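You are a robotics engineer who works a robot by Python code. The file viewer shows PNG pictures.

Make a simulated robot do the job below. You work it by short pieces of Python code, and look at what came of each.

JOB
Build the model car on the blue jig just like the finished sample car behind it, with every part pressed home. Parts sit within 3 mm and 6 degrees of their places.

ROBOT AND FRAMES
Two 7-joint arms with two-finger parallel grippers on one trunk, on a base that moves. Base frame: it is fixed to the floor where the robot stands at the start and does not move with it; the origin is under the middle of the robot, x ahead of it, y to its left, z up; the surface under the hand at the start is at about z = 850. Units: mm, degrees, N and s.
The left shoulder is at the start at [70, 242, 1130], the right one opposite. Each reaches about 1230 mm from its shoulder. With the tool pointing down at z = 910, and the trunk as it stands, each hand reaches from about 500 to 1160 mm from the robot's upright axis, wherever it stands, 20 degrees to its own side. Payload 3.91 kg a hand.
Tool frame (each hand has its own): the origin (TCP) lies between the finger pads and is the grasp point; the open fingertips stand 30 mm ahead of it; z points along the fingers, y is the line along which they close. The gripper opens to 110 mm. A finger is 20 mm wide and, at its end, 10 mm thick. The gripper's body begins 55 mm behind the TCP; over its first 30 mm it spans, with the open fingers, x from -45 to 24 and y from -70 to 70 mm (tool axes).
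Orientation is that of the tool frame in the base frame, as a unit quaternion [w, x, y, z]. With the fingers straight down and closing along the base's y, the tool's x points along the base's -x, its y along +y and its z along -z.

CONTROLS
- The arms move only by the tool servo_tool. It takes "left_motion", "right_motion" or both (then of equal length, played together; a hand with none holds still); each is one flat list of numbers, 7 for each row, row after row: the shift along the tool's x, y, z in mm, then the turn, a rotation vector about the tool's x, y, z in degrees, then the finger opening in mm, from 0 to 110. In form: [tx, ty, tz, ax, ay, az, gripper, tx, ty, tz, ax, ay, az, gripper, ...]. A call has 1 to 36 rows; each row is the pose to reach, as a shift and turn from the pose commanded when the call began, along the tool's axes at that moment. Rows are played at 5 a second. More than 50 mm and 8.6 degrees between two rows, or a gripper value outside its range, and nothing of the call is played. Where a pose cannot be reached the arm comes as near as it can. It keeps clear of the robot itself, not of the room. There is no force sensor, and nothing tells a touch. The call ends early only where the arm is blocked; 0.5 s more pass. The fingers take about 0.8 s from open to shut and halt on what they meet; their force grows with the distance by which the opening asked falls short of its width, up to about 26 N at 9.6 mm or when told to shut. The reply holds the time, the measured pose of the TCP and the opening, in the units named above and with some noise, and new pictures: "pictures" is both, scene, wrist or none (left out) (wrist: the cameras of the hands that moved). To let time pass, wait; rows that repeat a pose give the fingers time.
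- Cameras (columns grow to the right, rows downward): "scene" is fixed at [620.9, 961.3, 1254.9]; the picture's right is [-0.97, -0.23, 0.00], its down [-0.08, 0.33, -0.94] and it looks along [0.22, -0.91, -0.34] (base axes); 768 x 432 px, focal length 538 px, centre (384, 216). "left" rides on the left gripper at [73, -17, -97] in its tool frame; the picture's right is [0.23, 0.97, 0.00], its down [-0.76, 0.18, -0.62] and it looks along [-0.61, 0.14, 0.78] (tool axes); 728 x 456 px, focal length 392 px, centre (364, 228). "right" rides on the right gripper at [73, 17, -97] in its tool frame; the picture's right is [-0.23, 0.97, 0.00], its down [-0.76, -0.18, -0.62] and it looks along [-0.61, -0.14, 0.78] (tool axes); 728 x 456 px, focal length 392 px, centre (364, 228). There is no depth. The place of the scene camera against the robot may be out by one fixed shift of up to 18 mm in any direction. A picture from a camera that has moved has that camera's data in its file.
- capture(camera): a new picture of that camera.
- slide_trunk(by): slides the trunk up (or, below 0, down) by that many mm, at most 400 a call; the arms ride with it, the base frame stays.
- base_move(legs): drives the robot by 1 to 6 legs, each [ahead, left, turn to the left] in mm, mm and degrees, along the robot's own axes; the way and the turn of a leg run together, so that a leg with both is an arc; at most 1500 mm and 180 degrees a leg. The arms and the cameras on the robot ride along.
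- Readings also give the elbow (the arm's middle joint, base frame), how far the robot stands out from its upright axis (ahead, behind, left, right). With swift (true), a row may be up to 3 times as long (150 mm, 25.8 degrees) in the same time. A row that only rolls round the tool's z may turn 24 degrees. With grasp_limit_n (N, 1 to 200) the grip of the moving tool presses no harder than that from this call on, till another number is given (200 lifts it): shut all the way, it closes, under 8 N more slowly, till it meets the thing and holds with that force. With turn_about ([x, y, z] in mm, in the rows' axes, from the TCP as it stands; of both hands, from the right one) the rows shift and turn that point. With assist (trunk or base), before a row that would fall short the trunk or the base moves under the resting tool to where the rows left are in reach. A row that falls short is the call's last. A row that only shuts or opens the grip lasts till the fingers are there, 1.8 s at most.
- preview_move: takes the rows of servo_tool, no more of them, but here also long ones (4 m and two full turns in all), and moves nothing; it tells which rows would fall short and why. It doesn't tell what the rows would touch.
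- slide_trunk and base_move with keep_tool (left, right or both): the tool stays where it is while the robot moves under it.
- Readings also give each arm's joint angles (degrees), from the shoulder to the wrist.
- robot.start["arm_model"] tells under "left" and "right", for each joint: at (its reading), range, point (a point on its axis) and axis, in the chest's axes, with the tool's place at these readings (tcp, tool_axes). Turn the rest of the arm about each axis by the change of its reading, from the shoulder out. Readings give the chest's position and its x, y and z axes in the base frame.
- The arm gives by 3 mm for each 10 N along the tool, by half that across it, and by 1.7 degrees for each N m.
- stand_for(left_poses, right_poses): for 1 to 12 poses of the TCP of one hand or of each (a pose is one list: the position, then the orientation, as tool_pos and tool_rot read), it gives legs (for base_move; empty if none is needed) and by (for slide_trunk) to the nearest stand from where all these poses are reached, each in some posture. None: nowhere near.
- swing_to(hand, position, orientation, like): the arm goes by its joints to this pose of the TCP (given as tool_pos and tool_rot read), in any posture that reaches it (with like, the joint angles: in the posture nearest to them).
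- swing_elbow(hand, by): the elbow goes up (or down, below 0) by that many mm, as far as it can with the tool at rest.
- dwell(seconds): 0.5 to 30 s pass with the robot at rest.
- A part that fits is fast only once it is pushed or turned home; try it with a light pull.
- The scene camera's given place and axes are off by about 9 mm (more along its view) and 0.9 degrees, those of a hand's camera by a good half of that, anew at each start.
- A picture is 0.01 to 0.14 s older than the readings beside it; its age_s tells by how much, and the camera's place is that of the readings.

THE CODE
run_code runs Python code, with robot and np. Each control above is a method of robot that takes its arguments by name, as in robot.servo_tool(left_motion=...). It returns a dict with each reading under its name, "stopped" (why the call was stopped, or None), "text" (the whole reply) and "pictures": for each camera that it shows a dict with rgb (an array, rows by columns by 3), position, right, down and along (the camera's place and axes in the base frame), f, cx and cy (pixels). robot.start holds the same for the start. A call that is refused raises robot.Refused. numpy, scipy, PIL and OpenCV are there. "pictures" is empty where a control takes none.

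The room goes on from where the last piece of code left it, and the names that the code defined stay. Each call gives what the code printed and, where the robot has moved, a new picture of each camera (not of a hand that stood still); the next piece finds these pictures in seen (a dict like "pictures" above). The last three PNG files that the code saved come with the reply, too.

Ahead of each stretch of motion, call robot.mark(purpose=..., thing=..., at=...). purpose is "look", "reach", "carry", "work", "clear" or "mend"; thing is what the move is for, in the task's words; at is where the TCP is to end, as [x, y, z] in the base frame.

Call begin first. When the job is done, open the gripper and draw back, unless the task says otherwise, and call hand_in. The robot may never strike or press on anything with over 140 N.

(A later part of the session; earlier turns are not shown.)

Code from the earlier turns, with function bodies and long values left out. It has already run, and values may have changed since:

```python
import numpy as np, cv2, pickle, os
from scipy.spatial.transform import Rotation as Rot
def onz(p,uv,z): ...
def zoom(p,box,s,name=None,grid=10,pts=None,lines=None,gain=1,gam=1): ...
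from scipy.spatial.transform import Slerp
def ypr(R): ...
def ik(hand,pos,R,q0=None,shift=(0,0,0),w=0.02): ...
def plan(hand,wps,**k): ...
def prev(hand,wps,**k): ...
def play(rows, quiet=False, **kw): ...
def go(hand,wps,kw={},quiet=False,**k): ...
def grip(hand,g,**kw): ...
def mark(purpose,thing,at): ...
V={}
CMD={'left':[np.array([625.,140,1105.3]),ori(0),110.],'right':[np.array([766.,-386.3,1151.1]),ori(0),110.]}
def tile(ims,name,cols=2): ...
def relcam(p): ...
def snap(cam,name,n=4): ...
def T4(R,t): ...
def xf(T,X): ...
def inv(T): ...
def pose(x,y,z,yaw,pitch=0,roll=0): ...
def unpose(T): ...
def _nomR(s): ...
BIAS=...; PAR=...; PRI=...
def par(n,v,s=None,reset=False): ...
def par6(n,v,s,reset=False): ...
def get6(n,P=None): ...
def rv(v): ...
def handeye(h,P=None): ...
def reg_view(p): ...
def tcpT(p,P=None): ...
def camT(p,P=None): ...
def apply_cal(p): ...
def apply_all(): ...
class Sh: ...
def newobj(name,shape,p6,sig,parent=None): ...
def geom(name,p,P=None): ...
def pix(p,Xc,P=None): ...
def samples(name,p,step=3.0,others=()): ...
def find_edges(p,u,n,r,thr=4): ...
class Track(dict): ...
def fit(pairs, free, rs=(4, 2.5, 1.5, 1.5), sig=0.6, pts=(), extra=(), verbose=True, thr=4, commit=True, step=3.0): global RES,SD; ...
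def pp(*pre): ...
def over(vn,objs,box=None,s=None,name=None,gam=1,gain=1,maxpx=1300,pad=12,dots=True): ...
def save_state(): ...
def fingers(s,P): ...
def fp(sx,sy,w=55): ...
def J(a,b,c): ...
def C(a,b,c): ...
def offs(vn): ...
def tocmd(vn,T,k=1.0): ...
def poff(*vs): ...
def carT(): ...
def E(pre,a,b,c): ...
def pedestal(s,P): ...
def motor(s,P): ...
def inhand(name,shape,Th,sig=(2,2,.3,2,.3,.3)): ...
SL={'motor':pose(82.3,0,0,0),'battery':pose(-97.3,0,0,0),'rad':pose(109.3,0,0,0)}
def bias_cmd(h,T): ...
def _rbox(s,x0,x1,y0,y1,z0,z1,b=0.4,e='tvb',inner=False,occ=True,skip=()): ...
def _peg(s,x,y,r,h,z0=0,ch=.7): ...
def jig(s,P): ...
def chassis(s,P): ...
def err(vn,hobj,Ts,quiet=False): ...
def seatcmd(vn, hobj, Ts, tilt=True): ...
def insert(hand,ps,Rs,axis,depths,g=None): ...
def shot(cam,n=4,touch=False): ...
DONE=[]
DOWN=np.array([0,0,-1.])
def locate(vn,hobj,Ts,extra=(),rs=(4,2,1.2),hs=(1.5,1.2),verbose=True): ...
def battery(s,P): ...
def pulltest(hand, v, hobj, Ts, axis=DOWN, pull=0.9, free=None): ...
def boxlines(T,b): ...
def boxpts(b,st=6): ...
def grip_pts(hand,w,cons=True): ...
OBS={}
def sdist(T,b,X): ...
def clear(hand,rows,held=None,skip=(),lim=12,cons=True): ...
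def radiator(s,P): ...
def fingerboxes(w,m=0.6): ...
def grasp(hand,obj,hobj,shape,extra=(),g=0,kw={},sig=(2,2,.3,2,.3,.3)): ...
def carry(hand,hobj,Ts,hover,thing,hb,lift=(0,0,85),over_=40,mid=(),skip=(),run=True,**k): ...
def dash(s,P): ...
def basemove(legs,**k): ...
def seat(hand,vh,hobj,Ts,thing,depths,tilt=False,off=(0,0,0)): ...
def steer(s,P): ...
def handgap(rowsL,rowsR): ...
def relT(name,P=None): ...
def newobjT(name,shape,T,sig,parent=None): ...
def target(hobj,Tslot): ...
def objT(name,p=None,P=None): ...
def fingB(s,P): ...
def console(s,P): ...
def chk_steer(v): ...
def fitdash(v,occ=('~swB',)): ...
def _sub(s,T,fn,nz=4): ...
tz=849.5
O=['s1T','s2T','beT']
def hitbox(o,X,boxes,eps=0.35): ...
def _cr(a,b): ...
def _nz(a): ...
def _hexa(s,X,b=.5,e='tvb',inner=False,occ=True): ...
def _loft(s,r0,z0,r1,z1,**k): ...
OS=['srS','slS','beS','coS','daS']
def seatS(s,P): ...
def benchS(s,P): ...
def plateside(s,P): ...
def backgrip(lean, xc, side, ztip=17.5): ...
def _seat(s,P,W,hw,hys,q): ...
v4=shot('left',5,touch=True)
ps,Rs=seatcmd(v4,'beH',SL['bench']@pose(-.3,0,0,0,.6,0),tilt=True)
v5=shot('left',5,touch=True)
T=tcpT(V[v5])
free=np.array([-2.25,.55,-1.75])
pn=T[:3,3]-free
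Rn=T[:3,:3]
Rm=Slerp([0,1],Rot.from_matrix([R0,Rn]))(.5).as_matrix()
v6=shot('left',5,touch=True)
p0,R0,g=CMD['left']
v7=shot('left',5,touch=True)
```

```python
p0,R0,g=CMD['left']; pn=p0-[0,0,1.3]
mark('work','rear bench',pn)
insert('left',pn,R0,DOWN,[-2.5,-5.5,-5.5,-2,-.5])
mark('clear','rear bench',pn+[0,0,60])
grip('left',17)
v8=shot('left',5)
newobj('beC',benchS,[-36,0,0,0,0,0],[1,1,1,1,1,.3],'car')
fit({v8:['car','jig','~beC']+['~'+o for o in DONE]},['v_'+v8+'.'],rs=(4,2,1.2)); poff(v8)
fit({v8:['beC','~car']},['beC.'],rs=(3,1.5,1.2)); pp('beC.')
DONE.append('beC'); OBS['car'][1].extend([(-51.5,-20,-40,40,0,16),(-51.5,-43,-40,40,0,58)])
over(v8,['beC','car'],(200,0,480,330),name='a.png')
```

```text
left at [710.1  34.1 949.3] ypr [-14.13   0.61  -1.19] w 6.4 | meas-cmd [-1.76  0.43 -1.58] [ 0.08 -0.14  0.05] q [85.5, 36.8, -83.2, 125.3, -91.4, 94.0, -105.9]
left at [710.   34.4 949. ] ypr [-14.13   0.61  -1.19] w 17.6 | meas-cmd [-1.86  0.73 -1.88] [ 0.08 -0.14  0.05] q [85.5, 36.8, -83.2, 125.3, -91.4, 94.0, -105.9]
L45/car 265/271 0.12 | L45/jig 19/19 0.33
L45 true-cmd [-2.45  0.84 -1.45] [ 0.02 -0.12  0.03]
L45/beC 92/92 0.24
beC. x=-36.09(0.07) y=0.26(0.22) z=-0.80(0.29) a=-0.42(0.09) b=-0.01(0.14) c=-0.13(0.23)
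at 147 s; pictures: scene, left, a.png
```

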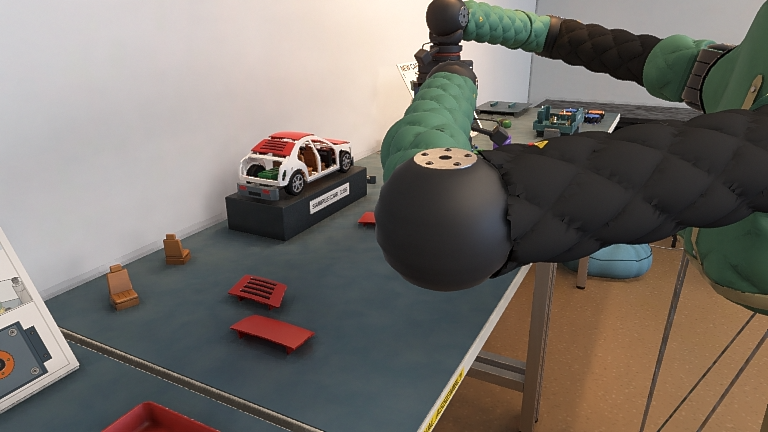

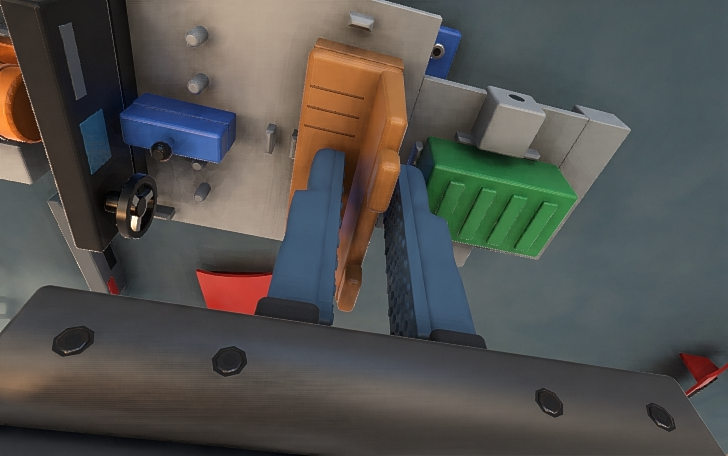

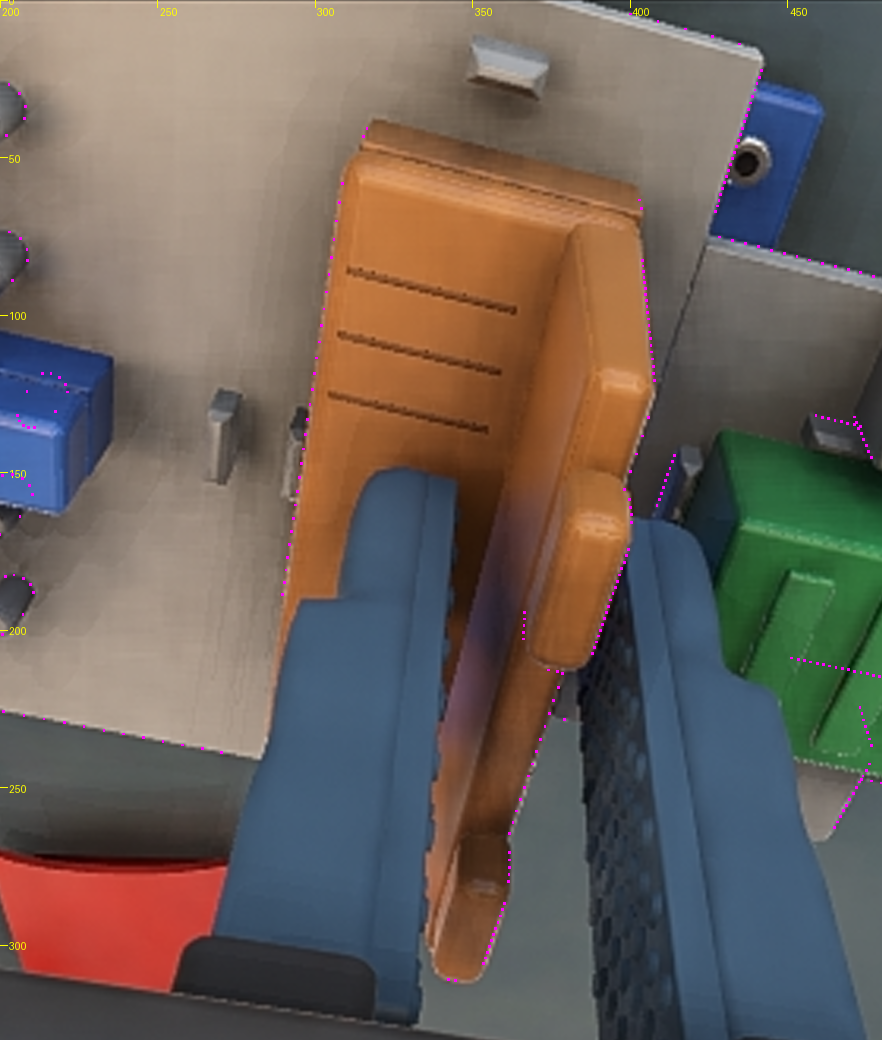

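```python
fit({'R2':OS+['plS'],'R3':['srS','slS','coS','daS']},['v_R2.','v_R3.','srS.x','slS.x','beS.x'],rs=(2,1.5,1.2),thr=3); pp('srS.x','slS.x','beS.x')
GS2=backgrip(7.8,-11.45,90,ztip=18.3); GS1=backgrip(7.8,-11.45,-90,ztip=18.3)
BIAS['left']=np.array([-2.5,.7,-.5])
p0,R0,g0=CMD['left']
pg,Rg=bias_cmd('left',objT('s2T')@GS2); ax=Rg[:,2]; print(np.round(pg,1),ypr(Rg))
w=[(p0+[0,0,75],R0,20,35),(pg-ax*110+[-50,-10,0],Rg,26),(pg-ax*50,Rg,26,30)]
print(prev('left',w,blend=30)); clear('left',plan('left',w+[(pg,Rg,18)],blend=30),lim=25)
print(ik('left',pg,Rg)[:2])
```

```text
R2/srS 70/70 0.26 | R2/slS 20/20 0.23 | R2/beS 61/68 0.25 | R2/coS 36/38 0.38 | R2/daS 49/50 0.49 | R2/plS 39/39 0.10 | R3/srS 29/38 0.38 | R3/slS 36/42 0.22 | R3/coS 39/39 0.15 | R3/daS 42/42 0.14
srS.x =11.43(0.09)
slS.x =11.41(0.12)
beS.x =-35.95(0.14)
[1158.4  211.   897.8] [ 1.14083838e+01  5.25961423e-04 -7.80276094e+00]
(16, 'every row is in reach')
clearance (17 rows): {('fingers', 'car'): (3.8, 0), ('back', 'wall'): (4.8, 16), ('wrist', 'wall'): (14.7, 16), ('fingers', 's2T'): (0.0, 16), ('housing', 'wall'): (23.3, 16), ('flange', 'wall'): (20.8, 16), ('fingers', 'table'): (15.5, 16)}
(array([  84.00402309,   26.21644246,  -81.78838789,   55.74767514,
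        -91.62023601,   86.49705144, -139.65714127]), np.float64(0.012002941358002306))
at 147 s; pictures: scene
```

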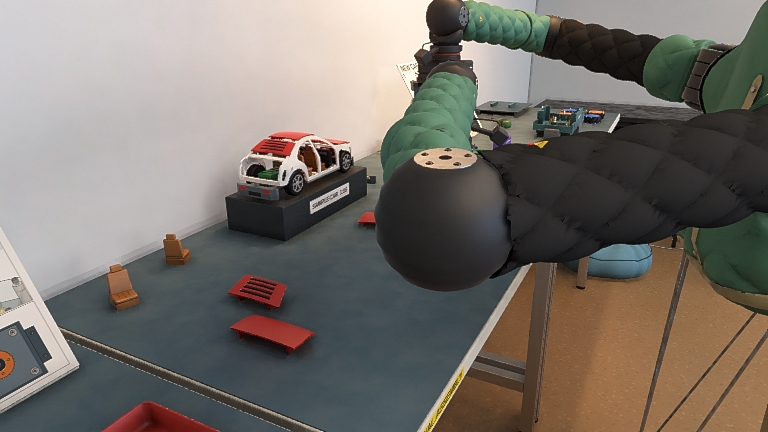

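```python
Tp=objT('ped')
wy=[xf(inv(Tp),onz(V[n],uv,tz))[1] for n,uv in [('L33',(1,63)),('L33',(148,297)),('L20',(2,209)),('L20',(430,292))]]; print(np.round(wy,1))
assert min(wy)>108
SL['seatR']=pose(11.35,-23.96,0,0); SL['seatL']=pose(11.35,23.96,0,0)
mark('clear','rear bench',p0+[0,0,75])
rows=plan('left',w,blend=30)
mark('reach','front seat',pg)
play({'left':rows})
vn=shot('left',5); print(vn)
fit({vn:['s1T','s2T']},['v_'+vn+'.'],rs=(6,3,2,1.2),thr=3); poff(vn)
over(vn,['s1T','s2T'],name='a.png')
```

```text
[117.1 117.8 117.5 117.1]
left at [1155.1  218.6  946.4] ypr [11.38 -0.05 -7.48] w 25.4 | meas-cmd [-1.97  0.99 -0.93] [ 0.3   0.12 -0.03] q [86.3, 27.6, -80.1, 58.1, -91.8, 89.6, -138.7]
L46
L46/s1T 107/108 0.15 | L46/s2T 108/109 0.13
L46 true-cmd [-2.88  1.27 -0.56] [ 0.25  0.07 -0.21]
at 151 s; pictures: scene, left, a.png
```

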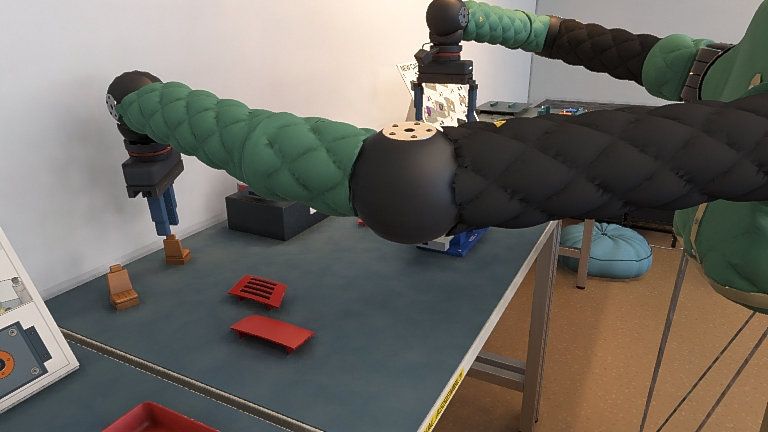

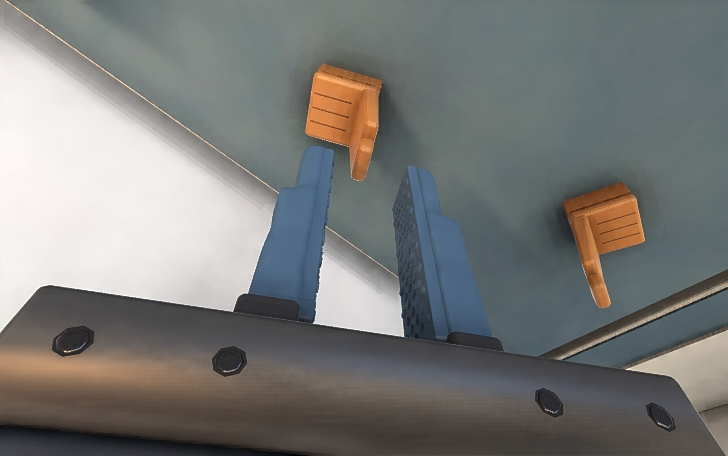

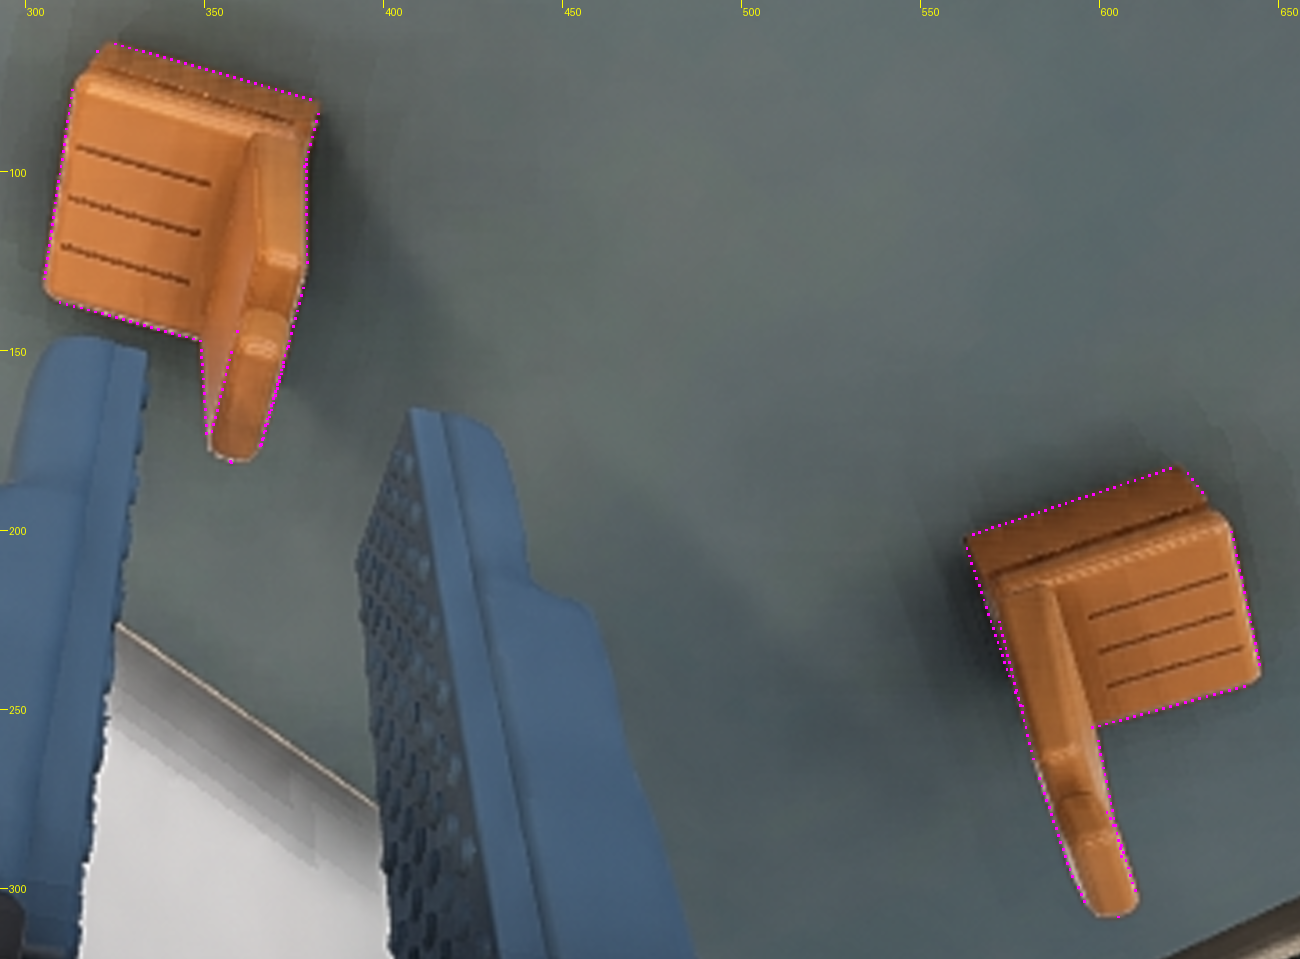

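```python
fit({'L46':['s1T','s2T'],'L33':O,'L34':O,'L20':O,'L19':O},['v_L46.','v_L33.','v_L34.','st.','be.','beT.','s1T.','s2T.','v_L19.','v_L20.'],rs=(1.5,1.2),thr=3); pp('st.','s2T.','s1T.'); poff('L46')
pg,Rg=tocmd('L46',objT('s2T')@GS2,k=1); Rg=(objT('s2T')@GS2)[:3,:3]; ax=Rg[:,2]; print(np.round(pg,1),ypr(Rg))
mark('reach','front seat',pg)
go('left',[(pg-ax*30,Rg,22,25),(pg,Rg,18,20)],blend=8)
v0,v1=grasp('left','s2T','s2H',seatS,extra=['s1T'],sig=(.5,1.5,.3,1,1.5,.5))
tile([over(v0,['s2T']),over(v1,['s2H'])],'a.png')
```

```text
L46/s1T 101/104 0.13 | L46/s2T 109/109 0.10 | L33/s1T 3/3 0.06 | L33/s2T 111/111 0.11 | L33/beT 124/124 0.08 | L34/s2T 147/147 0.10 | L34/beT 116/117 0.10 | L20/s1T 67/67 0.09 | L20/s2T 73/73 0.11 | L20/beT 136/136 0.08 | L19/s1T 37/37 0.09 | L19/beT 48/48 0.10
st. L=15.04(0.08) W=16.03(0.10) h0=10.00(1.00) h1=15.44(0.30) bc=1.53(0.45) b0=-15.19(0.10) b1=-7.13(0.11) t0=-19.26(0.10) t1=-13.00(0.12) bh=49.09(0.33) bb=1.93(0.33) dw0=0.09(0.23) dw1=2.58(0.22) hw=8.01(0.18) k0=-19.05(0.09) k1=-13.18(0.09) hh=57.95(0.27) hb=1.85(0.32) WB=39.94(0.13) hy=21.98(0.10) hwB=7.99(0.12) Lc=15.92(0.09) dc=0.03(0.14) bs=0.50(0.40)
s2T. x=1159.66(0.37) y=196.51(0.30) z=849.45(0.26) a=-78.53(0.13) b=0.00(0.05) c=0.00(0.05)
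s1T. x=1151.65(0.37) y=347.74(0.34) z=849.58(0.28) a=144.68(0.21) b=0.00(0.05) c=-0.01(0.05)
L46 true-cmd [-2.25  1.3  -0.41] [ 0.25  0.05 -0.12]
[1158.8  210.4  897.9] [ 1.14690601e+01  3.01616059e-05 -7.79964290e+00]
left at [1158.1  210.3  897.6] ypr [11.19  0.4  -7.64] w 17.7 | meas-cmd [-0.73 -0.12 -0.28] [ 0.23 -0.37 -0.28] q [83.6, 26.9, -80.7, 57.5, -92.9, 86.4, -139.0]
L47/s2T 100/100 0.18 | L47/s1T 115/116 0.15
L47 true-cmd [-1.62  0.47  0.67] [-0.04 -0.22 -0.26]
left at [1158.2  210.1  897.5] ypr [11.18  0.29 -7.63] w 6.7 | meas-cmd [-0.63 -0.32 -0.38] [ 0.22 -0.25 -0.29] q [83.6, 26.8, -80.7, 57.4, -92.9, 86.5, -139.0]
L47 L48 before [  0.57  -7.71  50.63 -90.26  -7.89 179.83]
L48/s2H 81/81 0.10
s2H. x=0.62(0.12) y=-9.07(0.06) z=50.56(0.24) a=-90.13(0.22) b=-7.57(0.12) c=179.36(0.34)
at 153 s; pictures: scene, left, a.png
```

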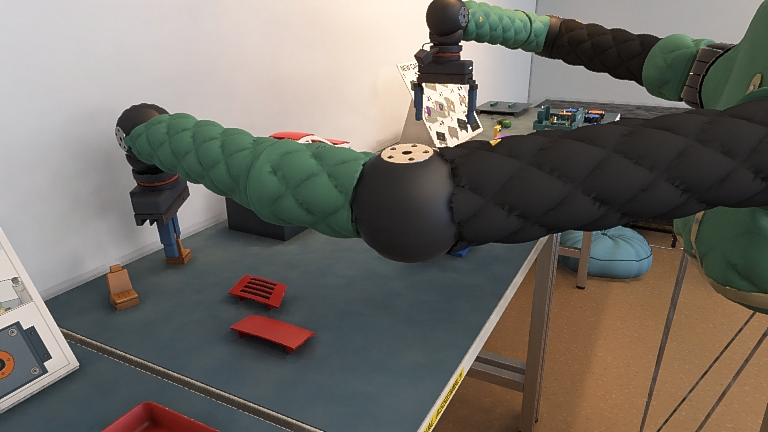

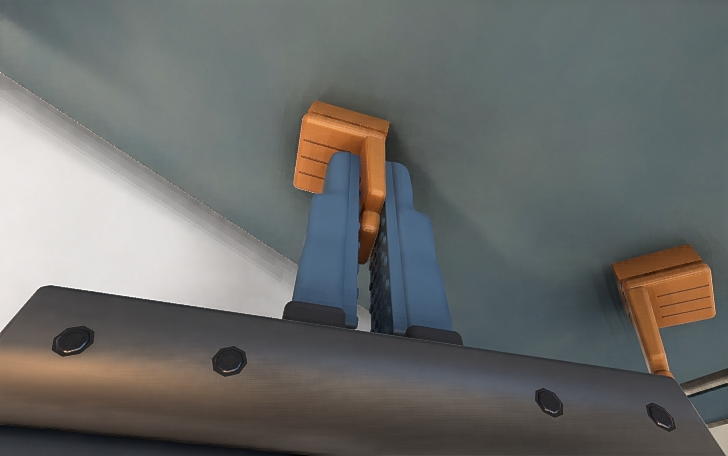

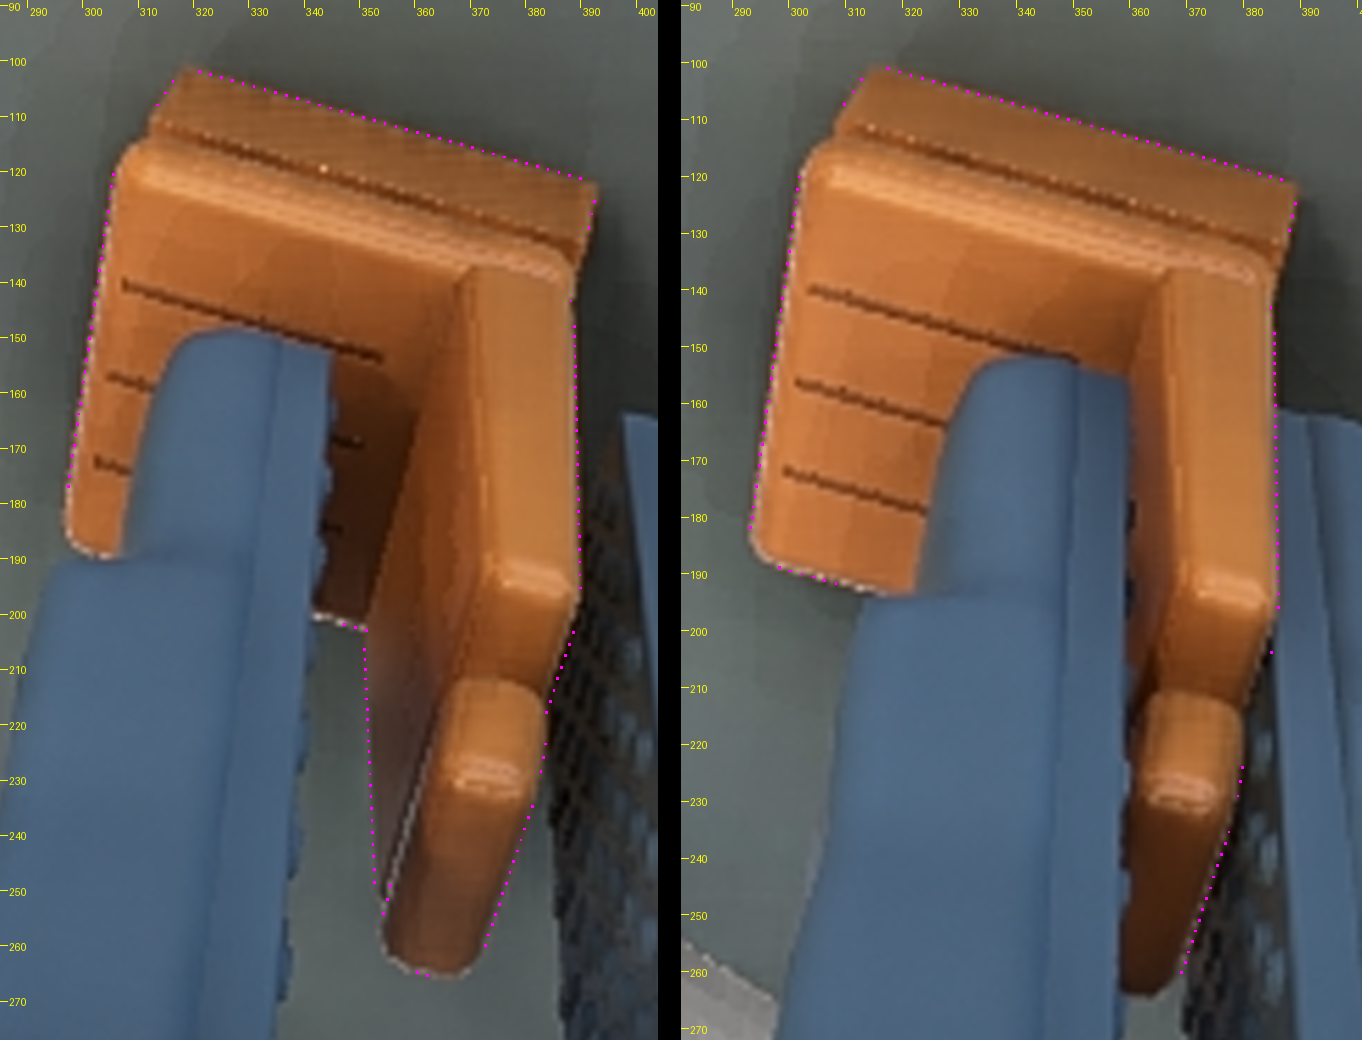

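```python
def fixp(name,**k):
    for a,(m,s) in k.items(): PAR[name+'.'+a]=m; PRI[name+'.'+a]=(m,s)
fixp('s2H',c=(179.85,.15),z=(50.5,.15),x=(.58,.2),y=(-9.07,1.5),b=(-7.6,1.5))
del OBS['s2T']; BIAS['left']=np.array([-2.3,.6,-1.6])
vh=carry('left','s2H',SL['seatR']@pose(0,-2,0,0),13.5,'front seat',(-19,16,-16,16,0,58),lift=(-25,0,95),over_=75)
if vh: err(vh,'s2H',SL['seatR']); over(vh,['s2H','car']+DONE,(150,0,600,330),name='a.png')
```

```text
to [676.9  -2.8 951.5] [-14.2   0.3  -7.6]
(19, 'every row is in reach')
clearance (18 rows): {('held', 'car'): (3.9, 17)}
left at [ 6.735e+02 -3.000e-01  9.639e+02] ypr [-14.15   0.21  -7.26] w 6.7 | meas-cmd [-3.36  2.51 -1.05] [0.37 0.01 0.04] q [84.1, 34.7, -80.8, 128.0, -89.5, 90.3, -101.2]
L49/s2H 82/82 0.13
s2H. x=0.56(0.08) y=-9.08(0.06) z=50.47(0.14) a=-90.21(0.22) b=-7.57(0.10) c=179.81(0.14)
L49/car 338/342 0.12 | L49/jig 63/64 0.16
L49 true-cmd [-3.44  0.59 -1.39] [0.24 0.03 0.05]
L49 part in slot frame [ 0.11 -1.11 13.68  0.13  0.2  -0.14]
L49 part in slot frame [ 0.11 -3.11 13.68  0.13  0.2  -0.14]
at 157 s; pictures: scene, left, a.png
```

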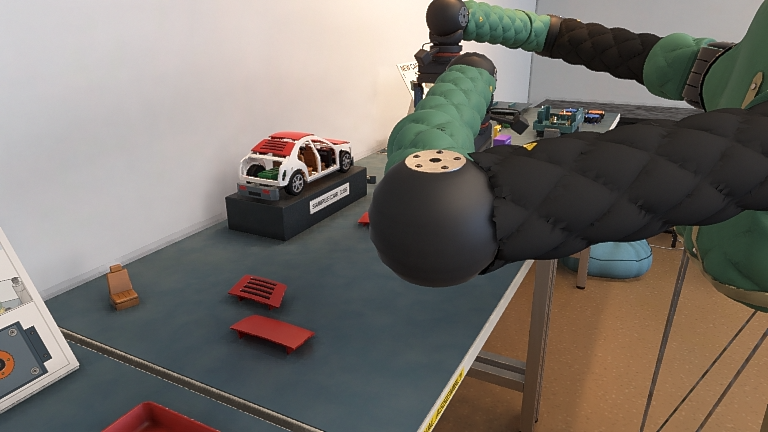

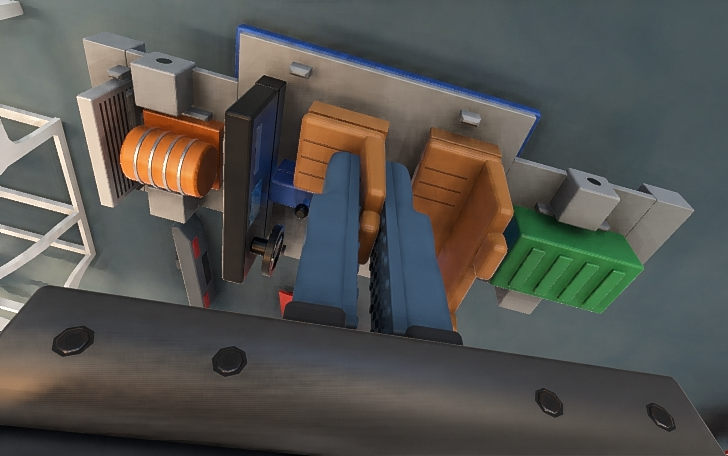

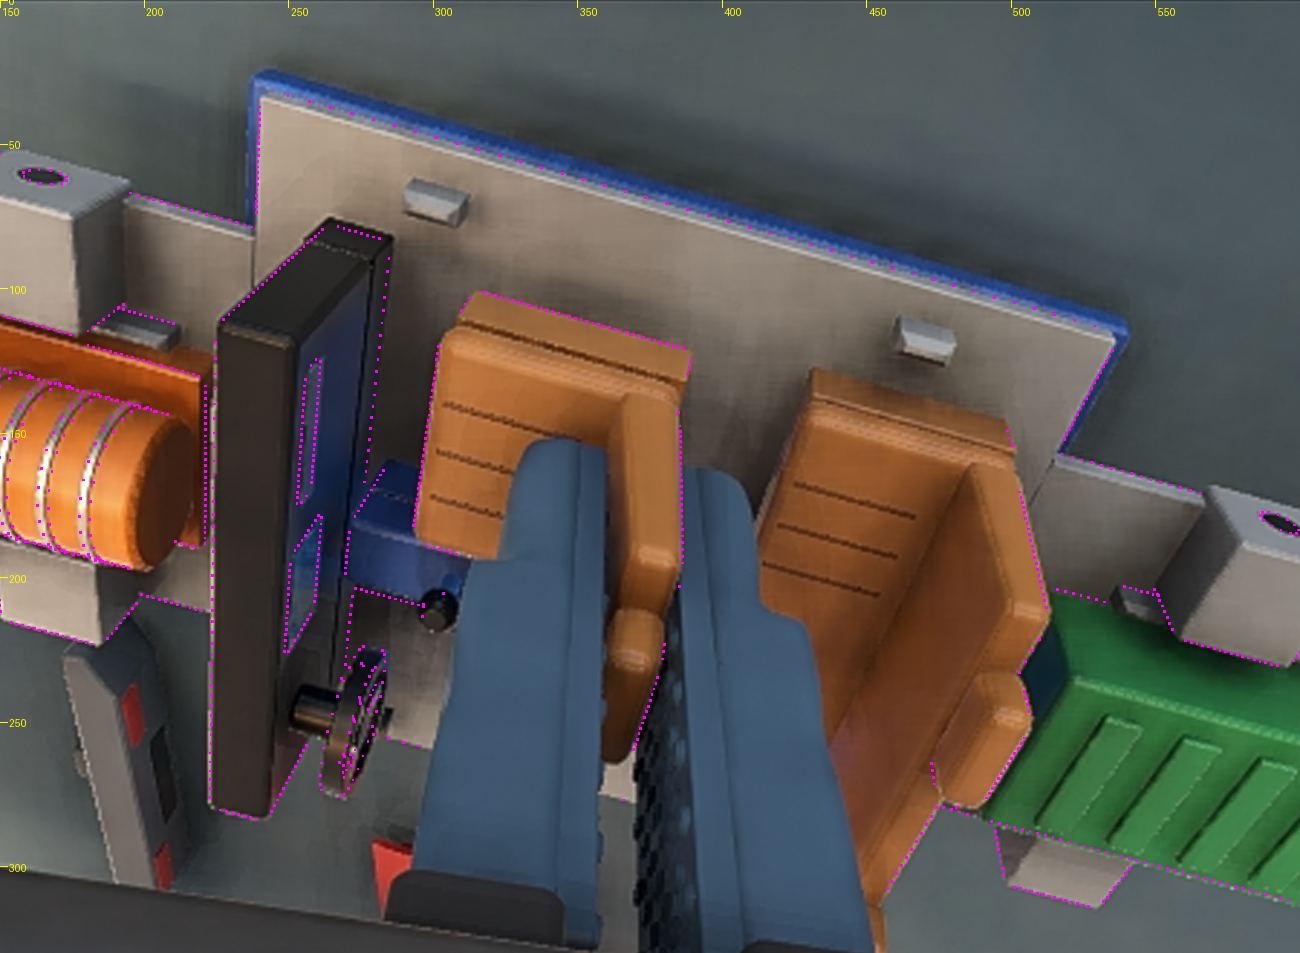

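```python
fixp('beC',z=(0,.2))
def seat2(hand,vh,hobj,Ts,thing,depths,tilt=True,off=(0,0,0),pull=.55):
    ps,Rs=seatcmd(vh,hobj,Ts,tilt=tilt); ps=ps+objT('car')[:3,:3]@np.array(off,float)
    mark('work',thing,ps); insert(hand,ps,Rs,DOWN,depths)
    v=shot(hand,5,touch=True); e=locate(v,hobj,Ts); print('tcp in car',np.round((inv(objT('car'))@tcpT(V[v]))[:3,3],2))
    if abs(e[2])<0.9 and abs(e[4])<1:
        give=offs(v)[0][2]-offs(vh)[0][2]; p0,R0_,g=CMD[hand]
        play({hand:[(p0+[0,0,d],R0_,g) for d in (give*.6,give,give+pull)]})
        v=shot(hand,5,touch=True); e=locate(v,hobj,Ts); print('tcp in car',np.round((inv(objT('car'))@tcpT(V[v]))[:3,3],2),'give %.2f held %.2f of %.2f'%(give,offs(vh)[0][2]-offs(v)[0][2],pull))
    return v
vs=seat2('left',vh,'s2H',SL['seatR']@pose(0,0,0,0,.2,0),'front seat',[12.5,10.5,8,5.5,2.5,-1.5,-5.5,-5.5])
over(vs,['s2H','car']+DONE,(230,20,520,290),name='a.png')
```

```text
left at [678.3  -2.3 949.7] ypr [-14.26   0.26  -7.6 ] w 6.7 | meas-cmd [-1.55  1.16  3.92] [0.06 0.18 0.05] q [83.0, 34.8, -81.5, 127.5, -91.1, 89.5, -102.1]
L50/s2H 58/58 0.17
s2H. x=0.50(0.13) y=-9.11(0.06) z=50.50(0.14) a=-90.16(0.27) b=-7.54(0.11) c=179.79(0.14)
L50/car 351/357 0.14 | L50/jig 42/42 0.13
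L50 true-cmd [-3.07  0.78  4.03] [-0.02  0.02 -0.02]
L50 part in slot frame [-0.03  0.41 -0.05 -0.11 -0.28  0.06]
tcp in car [ -4.4  -23.21  48.8 ]
left at [678.4  -2.5 949.8] ypr [-14.26   0.23  -7.37] w 6.7 | meas-cmd [-1.45  0.96 -1.95] [0.28 0.15 0.05] q [83.1, 34.7, -81.5, 127.5, -90.9, 89.7, -102.0]
L51/s2H 58/58 0.16
s2H. x=0.50(0.13) y=-9.10(0.06) z=50.50(0.14) a=-90.11(0.27) b=-7.54(0.11) c=179.79(0.14)
L51/car 348/358 0.13 | L51/jig 42/42 0.13
L51 true-cmd [-2.98  0.59 -1.8 ] [ 0.22  0.11 -0.03]
L51 part in slot frame [-0.06  0.42  0.04 -0.17 -0.07 -0.08]
tcp in car [ -4.24 -23.09  48.94] give 5.42 held 0.41 of 0.55
at 160 s; pictures: scene, left, a.png
```

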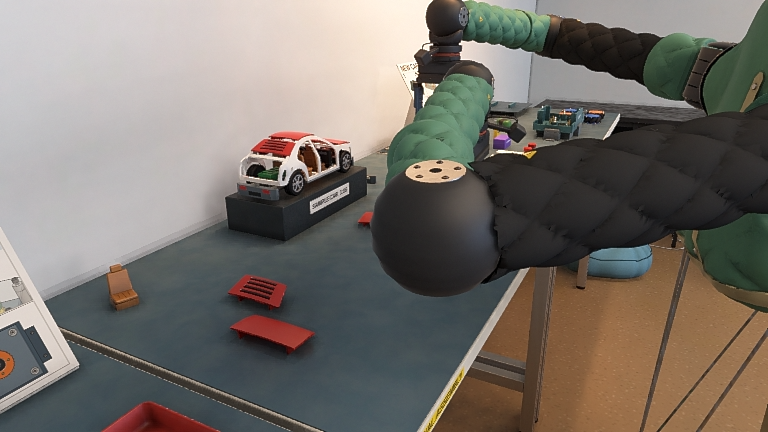

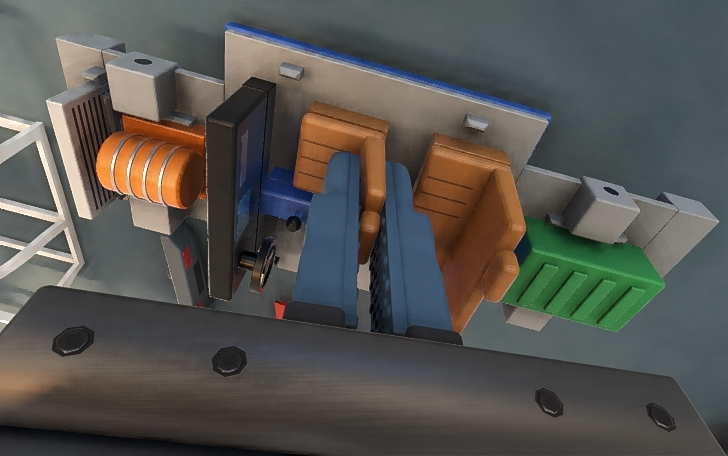

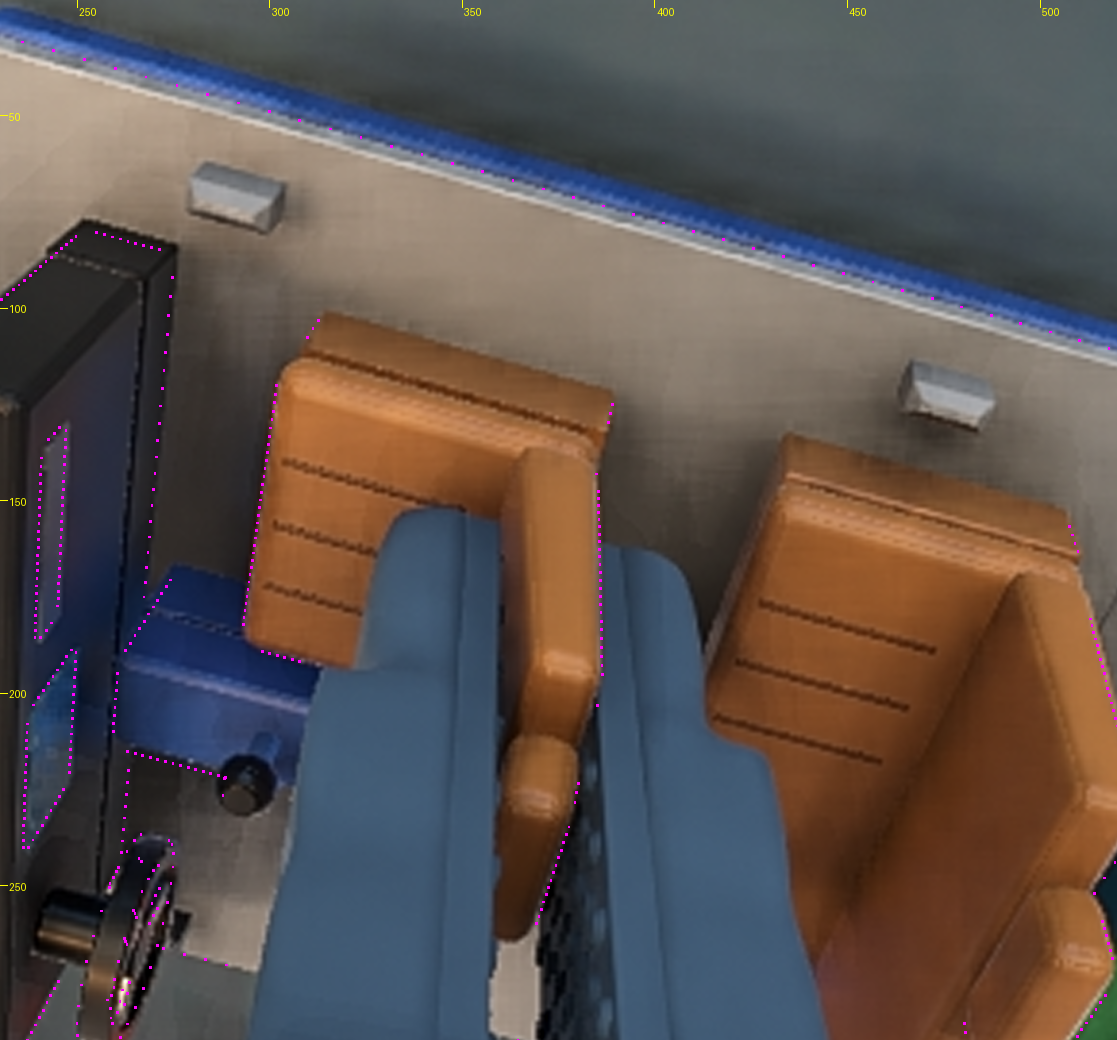

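```python
newobj('srC',seatS,[11.35,-23.6,0,0,0,0],[.5,.5,.2,.5,.5,.3],'car'); DONE.append('srC')
OBS['car'][1].extend([(-3.7,27.3,-40,-8,0,16),(-8,4.3,-40,-8,16,58)])
OBS['wall']=(OBS['wall'][0],[(-2000,2000,116.5,300,0,1000)])
BIAS['left']=np.array([-2.2,.8,0])
p0,R0,g0=CMD['left']; a0=R0[:,2]
pg,Rg=bias_cmd('left',objT('s1T')@GS1); ax=Rg[:,2]; print(np.round(pg,1),ypr(Rg))
w=[(p0-a0*75,R0,18,35),(pg+[-60,-25,105],Rg,26),(pg-ax*50,Rg,26,30)]
print(prev('left',w,blend=30)); clear('left',plan('left',w+[(pg,Rg,18)],blend=30)[2:],lim=25,cons=False)
q,e,pts=ik('left',pg-ax*50,Rg); print(np.round(q),e); print(np.round(xf(inv(T4(Rg,pg-ax*50)),pts)),np.round(xf(inv(Tp),pts)[:,1]))
zoom(seen['scene'],(330,40,520,300),4,'a.png')
```

```text
[1166.5  338.   897.6] [5.46778052e+01 7.27939136e-03 7.79653253e+00]
(18, 'every row is in reach')
clearance (17 rows): {('wrist', 'wall'): (9.9, 15), ('fingers', 's1T'): (-1.1, 16), ('housing', 'wall'): (24.9, 15), ('fingers', 'table'): (15.8, 16)}
[  89.   25.  -87.   43.  -95.   99. -108.] 0.016586705952606293
[[ 712.  715.  -91.]
 [ 641.  765.  -84.]
 [ 500.  685.  -93.]
 [ 190.  466. -120.]
 [ 106.  327. -142.]
 [   3.    8. -195.]
 [   3.    8. -140.]] [-881. -902. -777. -460. -298.   41.   34.]
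at 160 s; pictures: scene, a.png
```

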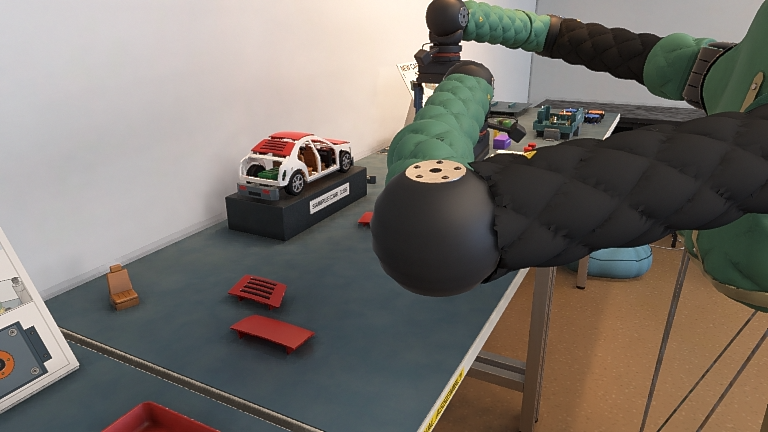

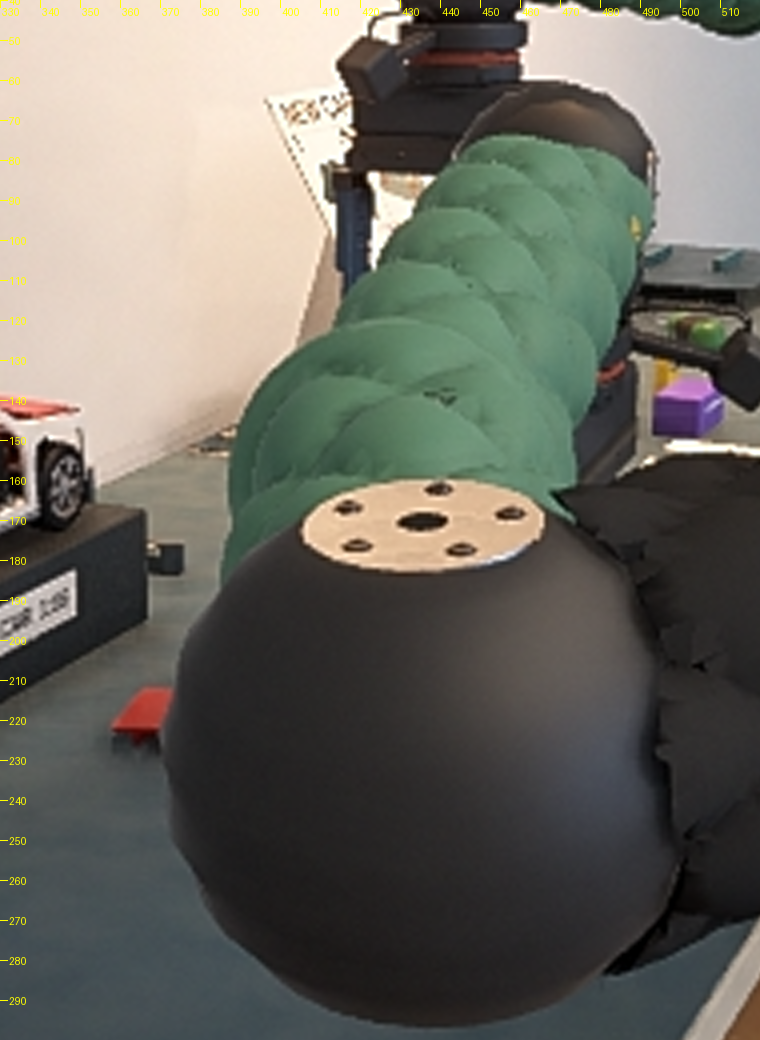

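```python
mark('clear','front seat',p0-a0*75)
play({'left':[(p0-[0,0,.9],R0,14.5),(p0-[0,0,.9],R0,14.5)]},quiet=True)
mark('reach','front seat',pg)
go('left',w,blend=30)
vn=shot('left',5); print(vn)
fit({vn:['s1T']},['v_'+vn+'.'],rs=(6,3,2,1.2),thr=3); poff(vn)
fit({vn:['s1T'],'L46':['s1T','s2T'],'L47':['s1T','s2T'],'L20':O},['v_'+vn+'.','s1T.','v_L46.','v_L47.'],rs=(1.5,1.2),thr=3); poff(vn); pp('s1T.')
over(vn,['s1T'],name='a.png')
```

```text
left at [1171.2  335.6  946.3] ypr [54.6   0.31  7.84] w 25.7 | meas-cmd [-0.84  1.57 -0.84] [ 0.27 -0.14 -0.08] q [89.0, 26.1, -86.0, 45.1, -95.8, 98.7, -106.7]
L52
L52/s1T 97/98 0.13
L52 true-cmd [-1.73  0.57 -0.18] [ 0.09 -0.07 -0.08]
L52/s1T 97/98 0.14 | L46/s1T 101/104 0.12 | L46/s2T 109/109 0.10 | L47/s1T 115/116 0.13 | L47/s2T 100/100 0.17 | L20/s1T 68/68 0.09 | L20/s2T 73/73 0.12 | L20/beT 138/138 0.08
L52 true-cmd [-1.71  0.56 -0.25] [ 0.1  -0.06 -0.07]
s1T. x=1151.65(0.13) y=347.73(0.07) z=849.48(0.21) a=144.76(0.11) b=-0.01(0.04) c=-0.01(0.05)
at 165 s; pictures: scene, left, a.png
```

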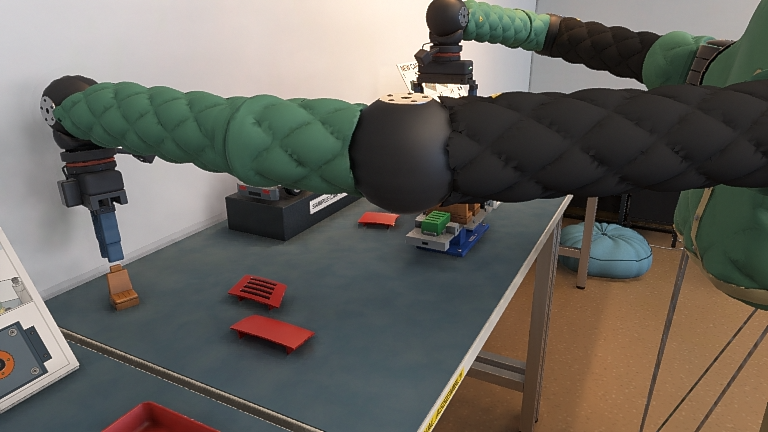

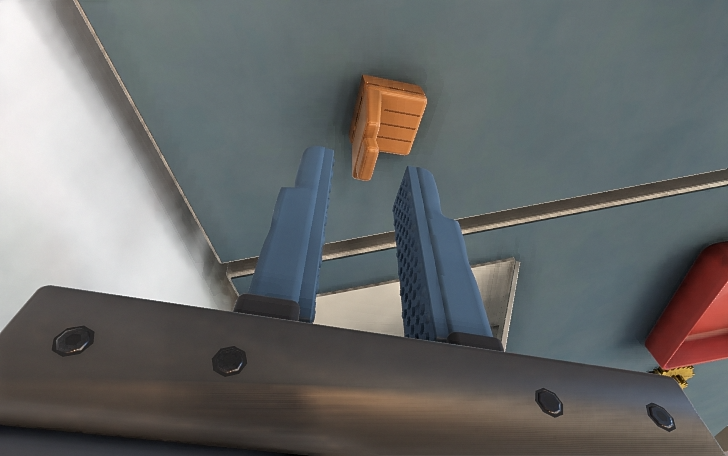

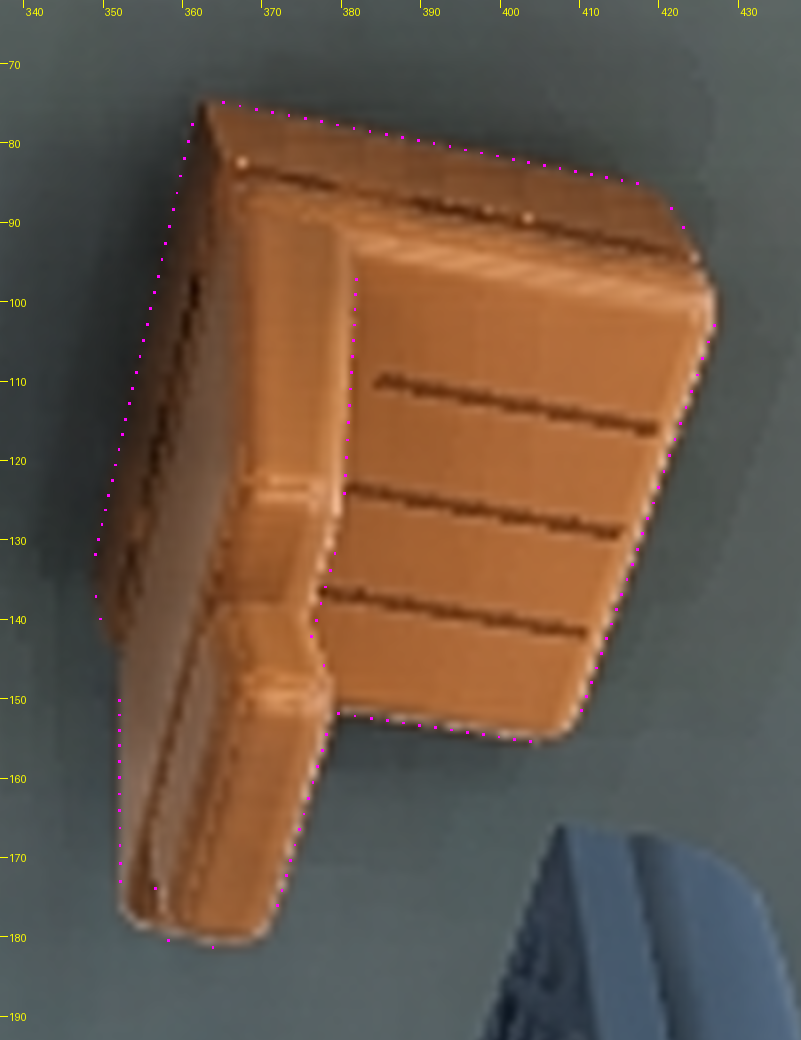

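```python
GS1=backgrip(7.6,-11.6,-90,ztip=18.3)
pg,Rg=tocmd('L52',objT('s1T')@GS1); ax=Rg[:,2]; print(np.round(pg,1),ypr(Rg))
mark('reach','front seat',pg)
go('left',[(pg-ax*30,Rg,22,25),(pg,Rg,18,20)],blend=8)
v0,v1=grasp('left','s1T','s1H',seatS,sig=(.3,1.5,.25,1,1.5,.15))
tile([over(v0,['s1T']),over(v1,['s1H'])],'a.png')
```

```text
[1166.1  338.2  897.8] [54.8210412  -0.10204173  7.60598147]
left at [1164.3  339.7  896.7] ypr [5.462e+01 5.000e-02 7.590e+00] w 18.7 | meas-cmd [-1.78  1.52 -1.07] [ 0.11 -0.1  -0.21] q [86.2, 27.1, -86.3, 46.5, -96.1, 95.8, -106.2]
L53/s1T 103/105 0.15
L53 true-cmd [-2.02  0.68 -0.69] [-0.06 -0.13 -0.12]
left at [1165.1  340.5  897.7] ypr [ 5.462e+01 -5.000e-02  7.640e+00] w 6.4 | meas-cmd [-0.98  2.32 -0.07] [ 0.06 -0.   -0.2 ] q [86.2, 27.0, -86.3, 46.3, -96.1, 95.9, -106.3]
L53 L54 before [-1.3000e-01  8.9400e+00  4.9170e+01  8.9950e+01 -7.4600e+00  1.7992e+02]
L54/s1H 75/76 0.10
s1H. x=0.35(0.11) y=9.04(0.10) z=49.37(0.22) a=90.00(0.26) b=-7.12(0.14) c=179.88(0.15)
at 167 s; pictures: scene, left, a.png
```

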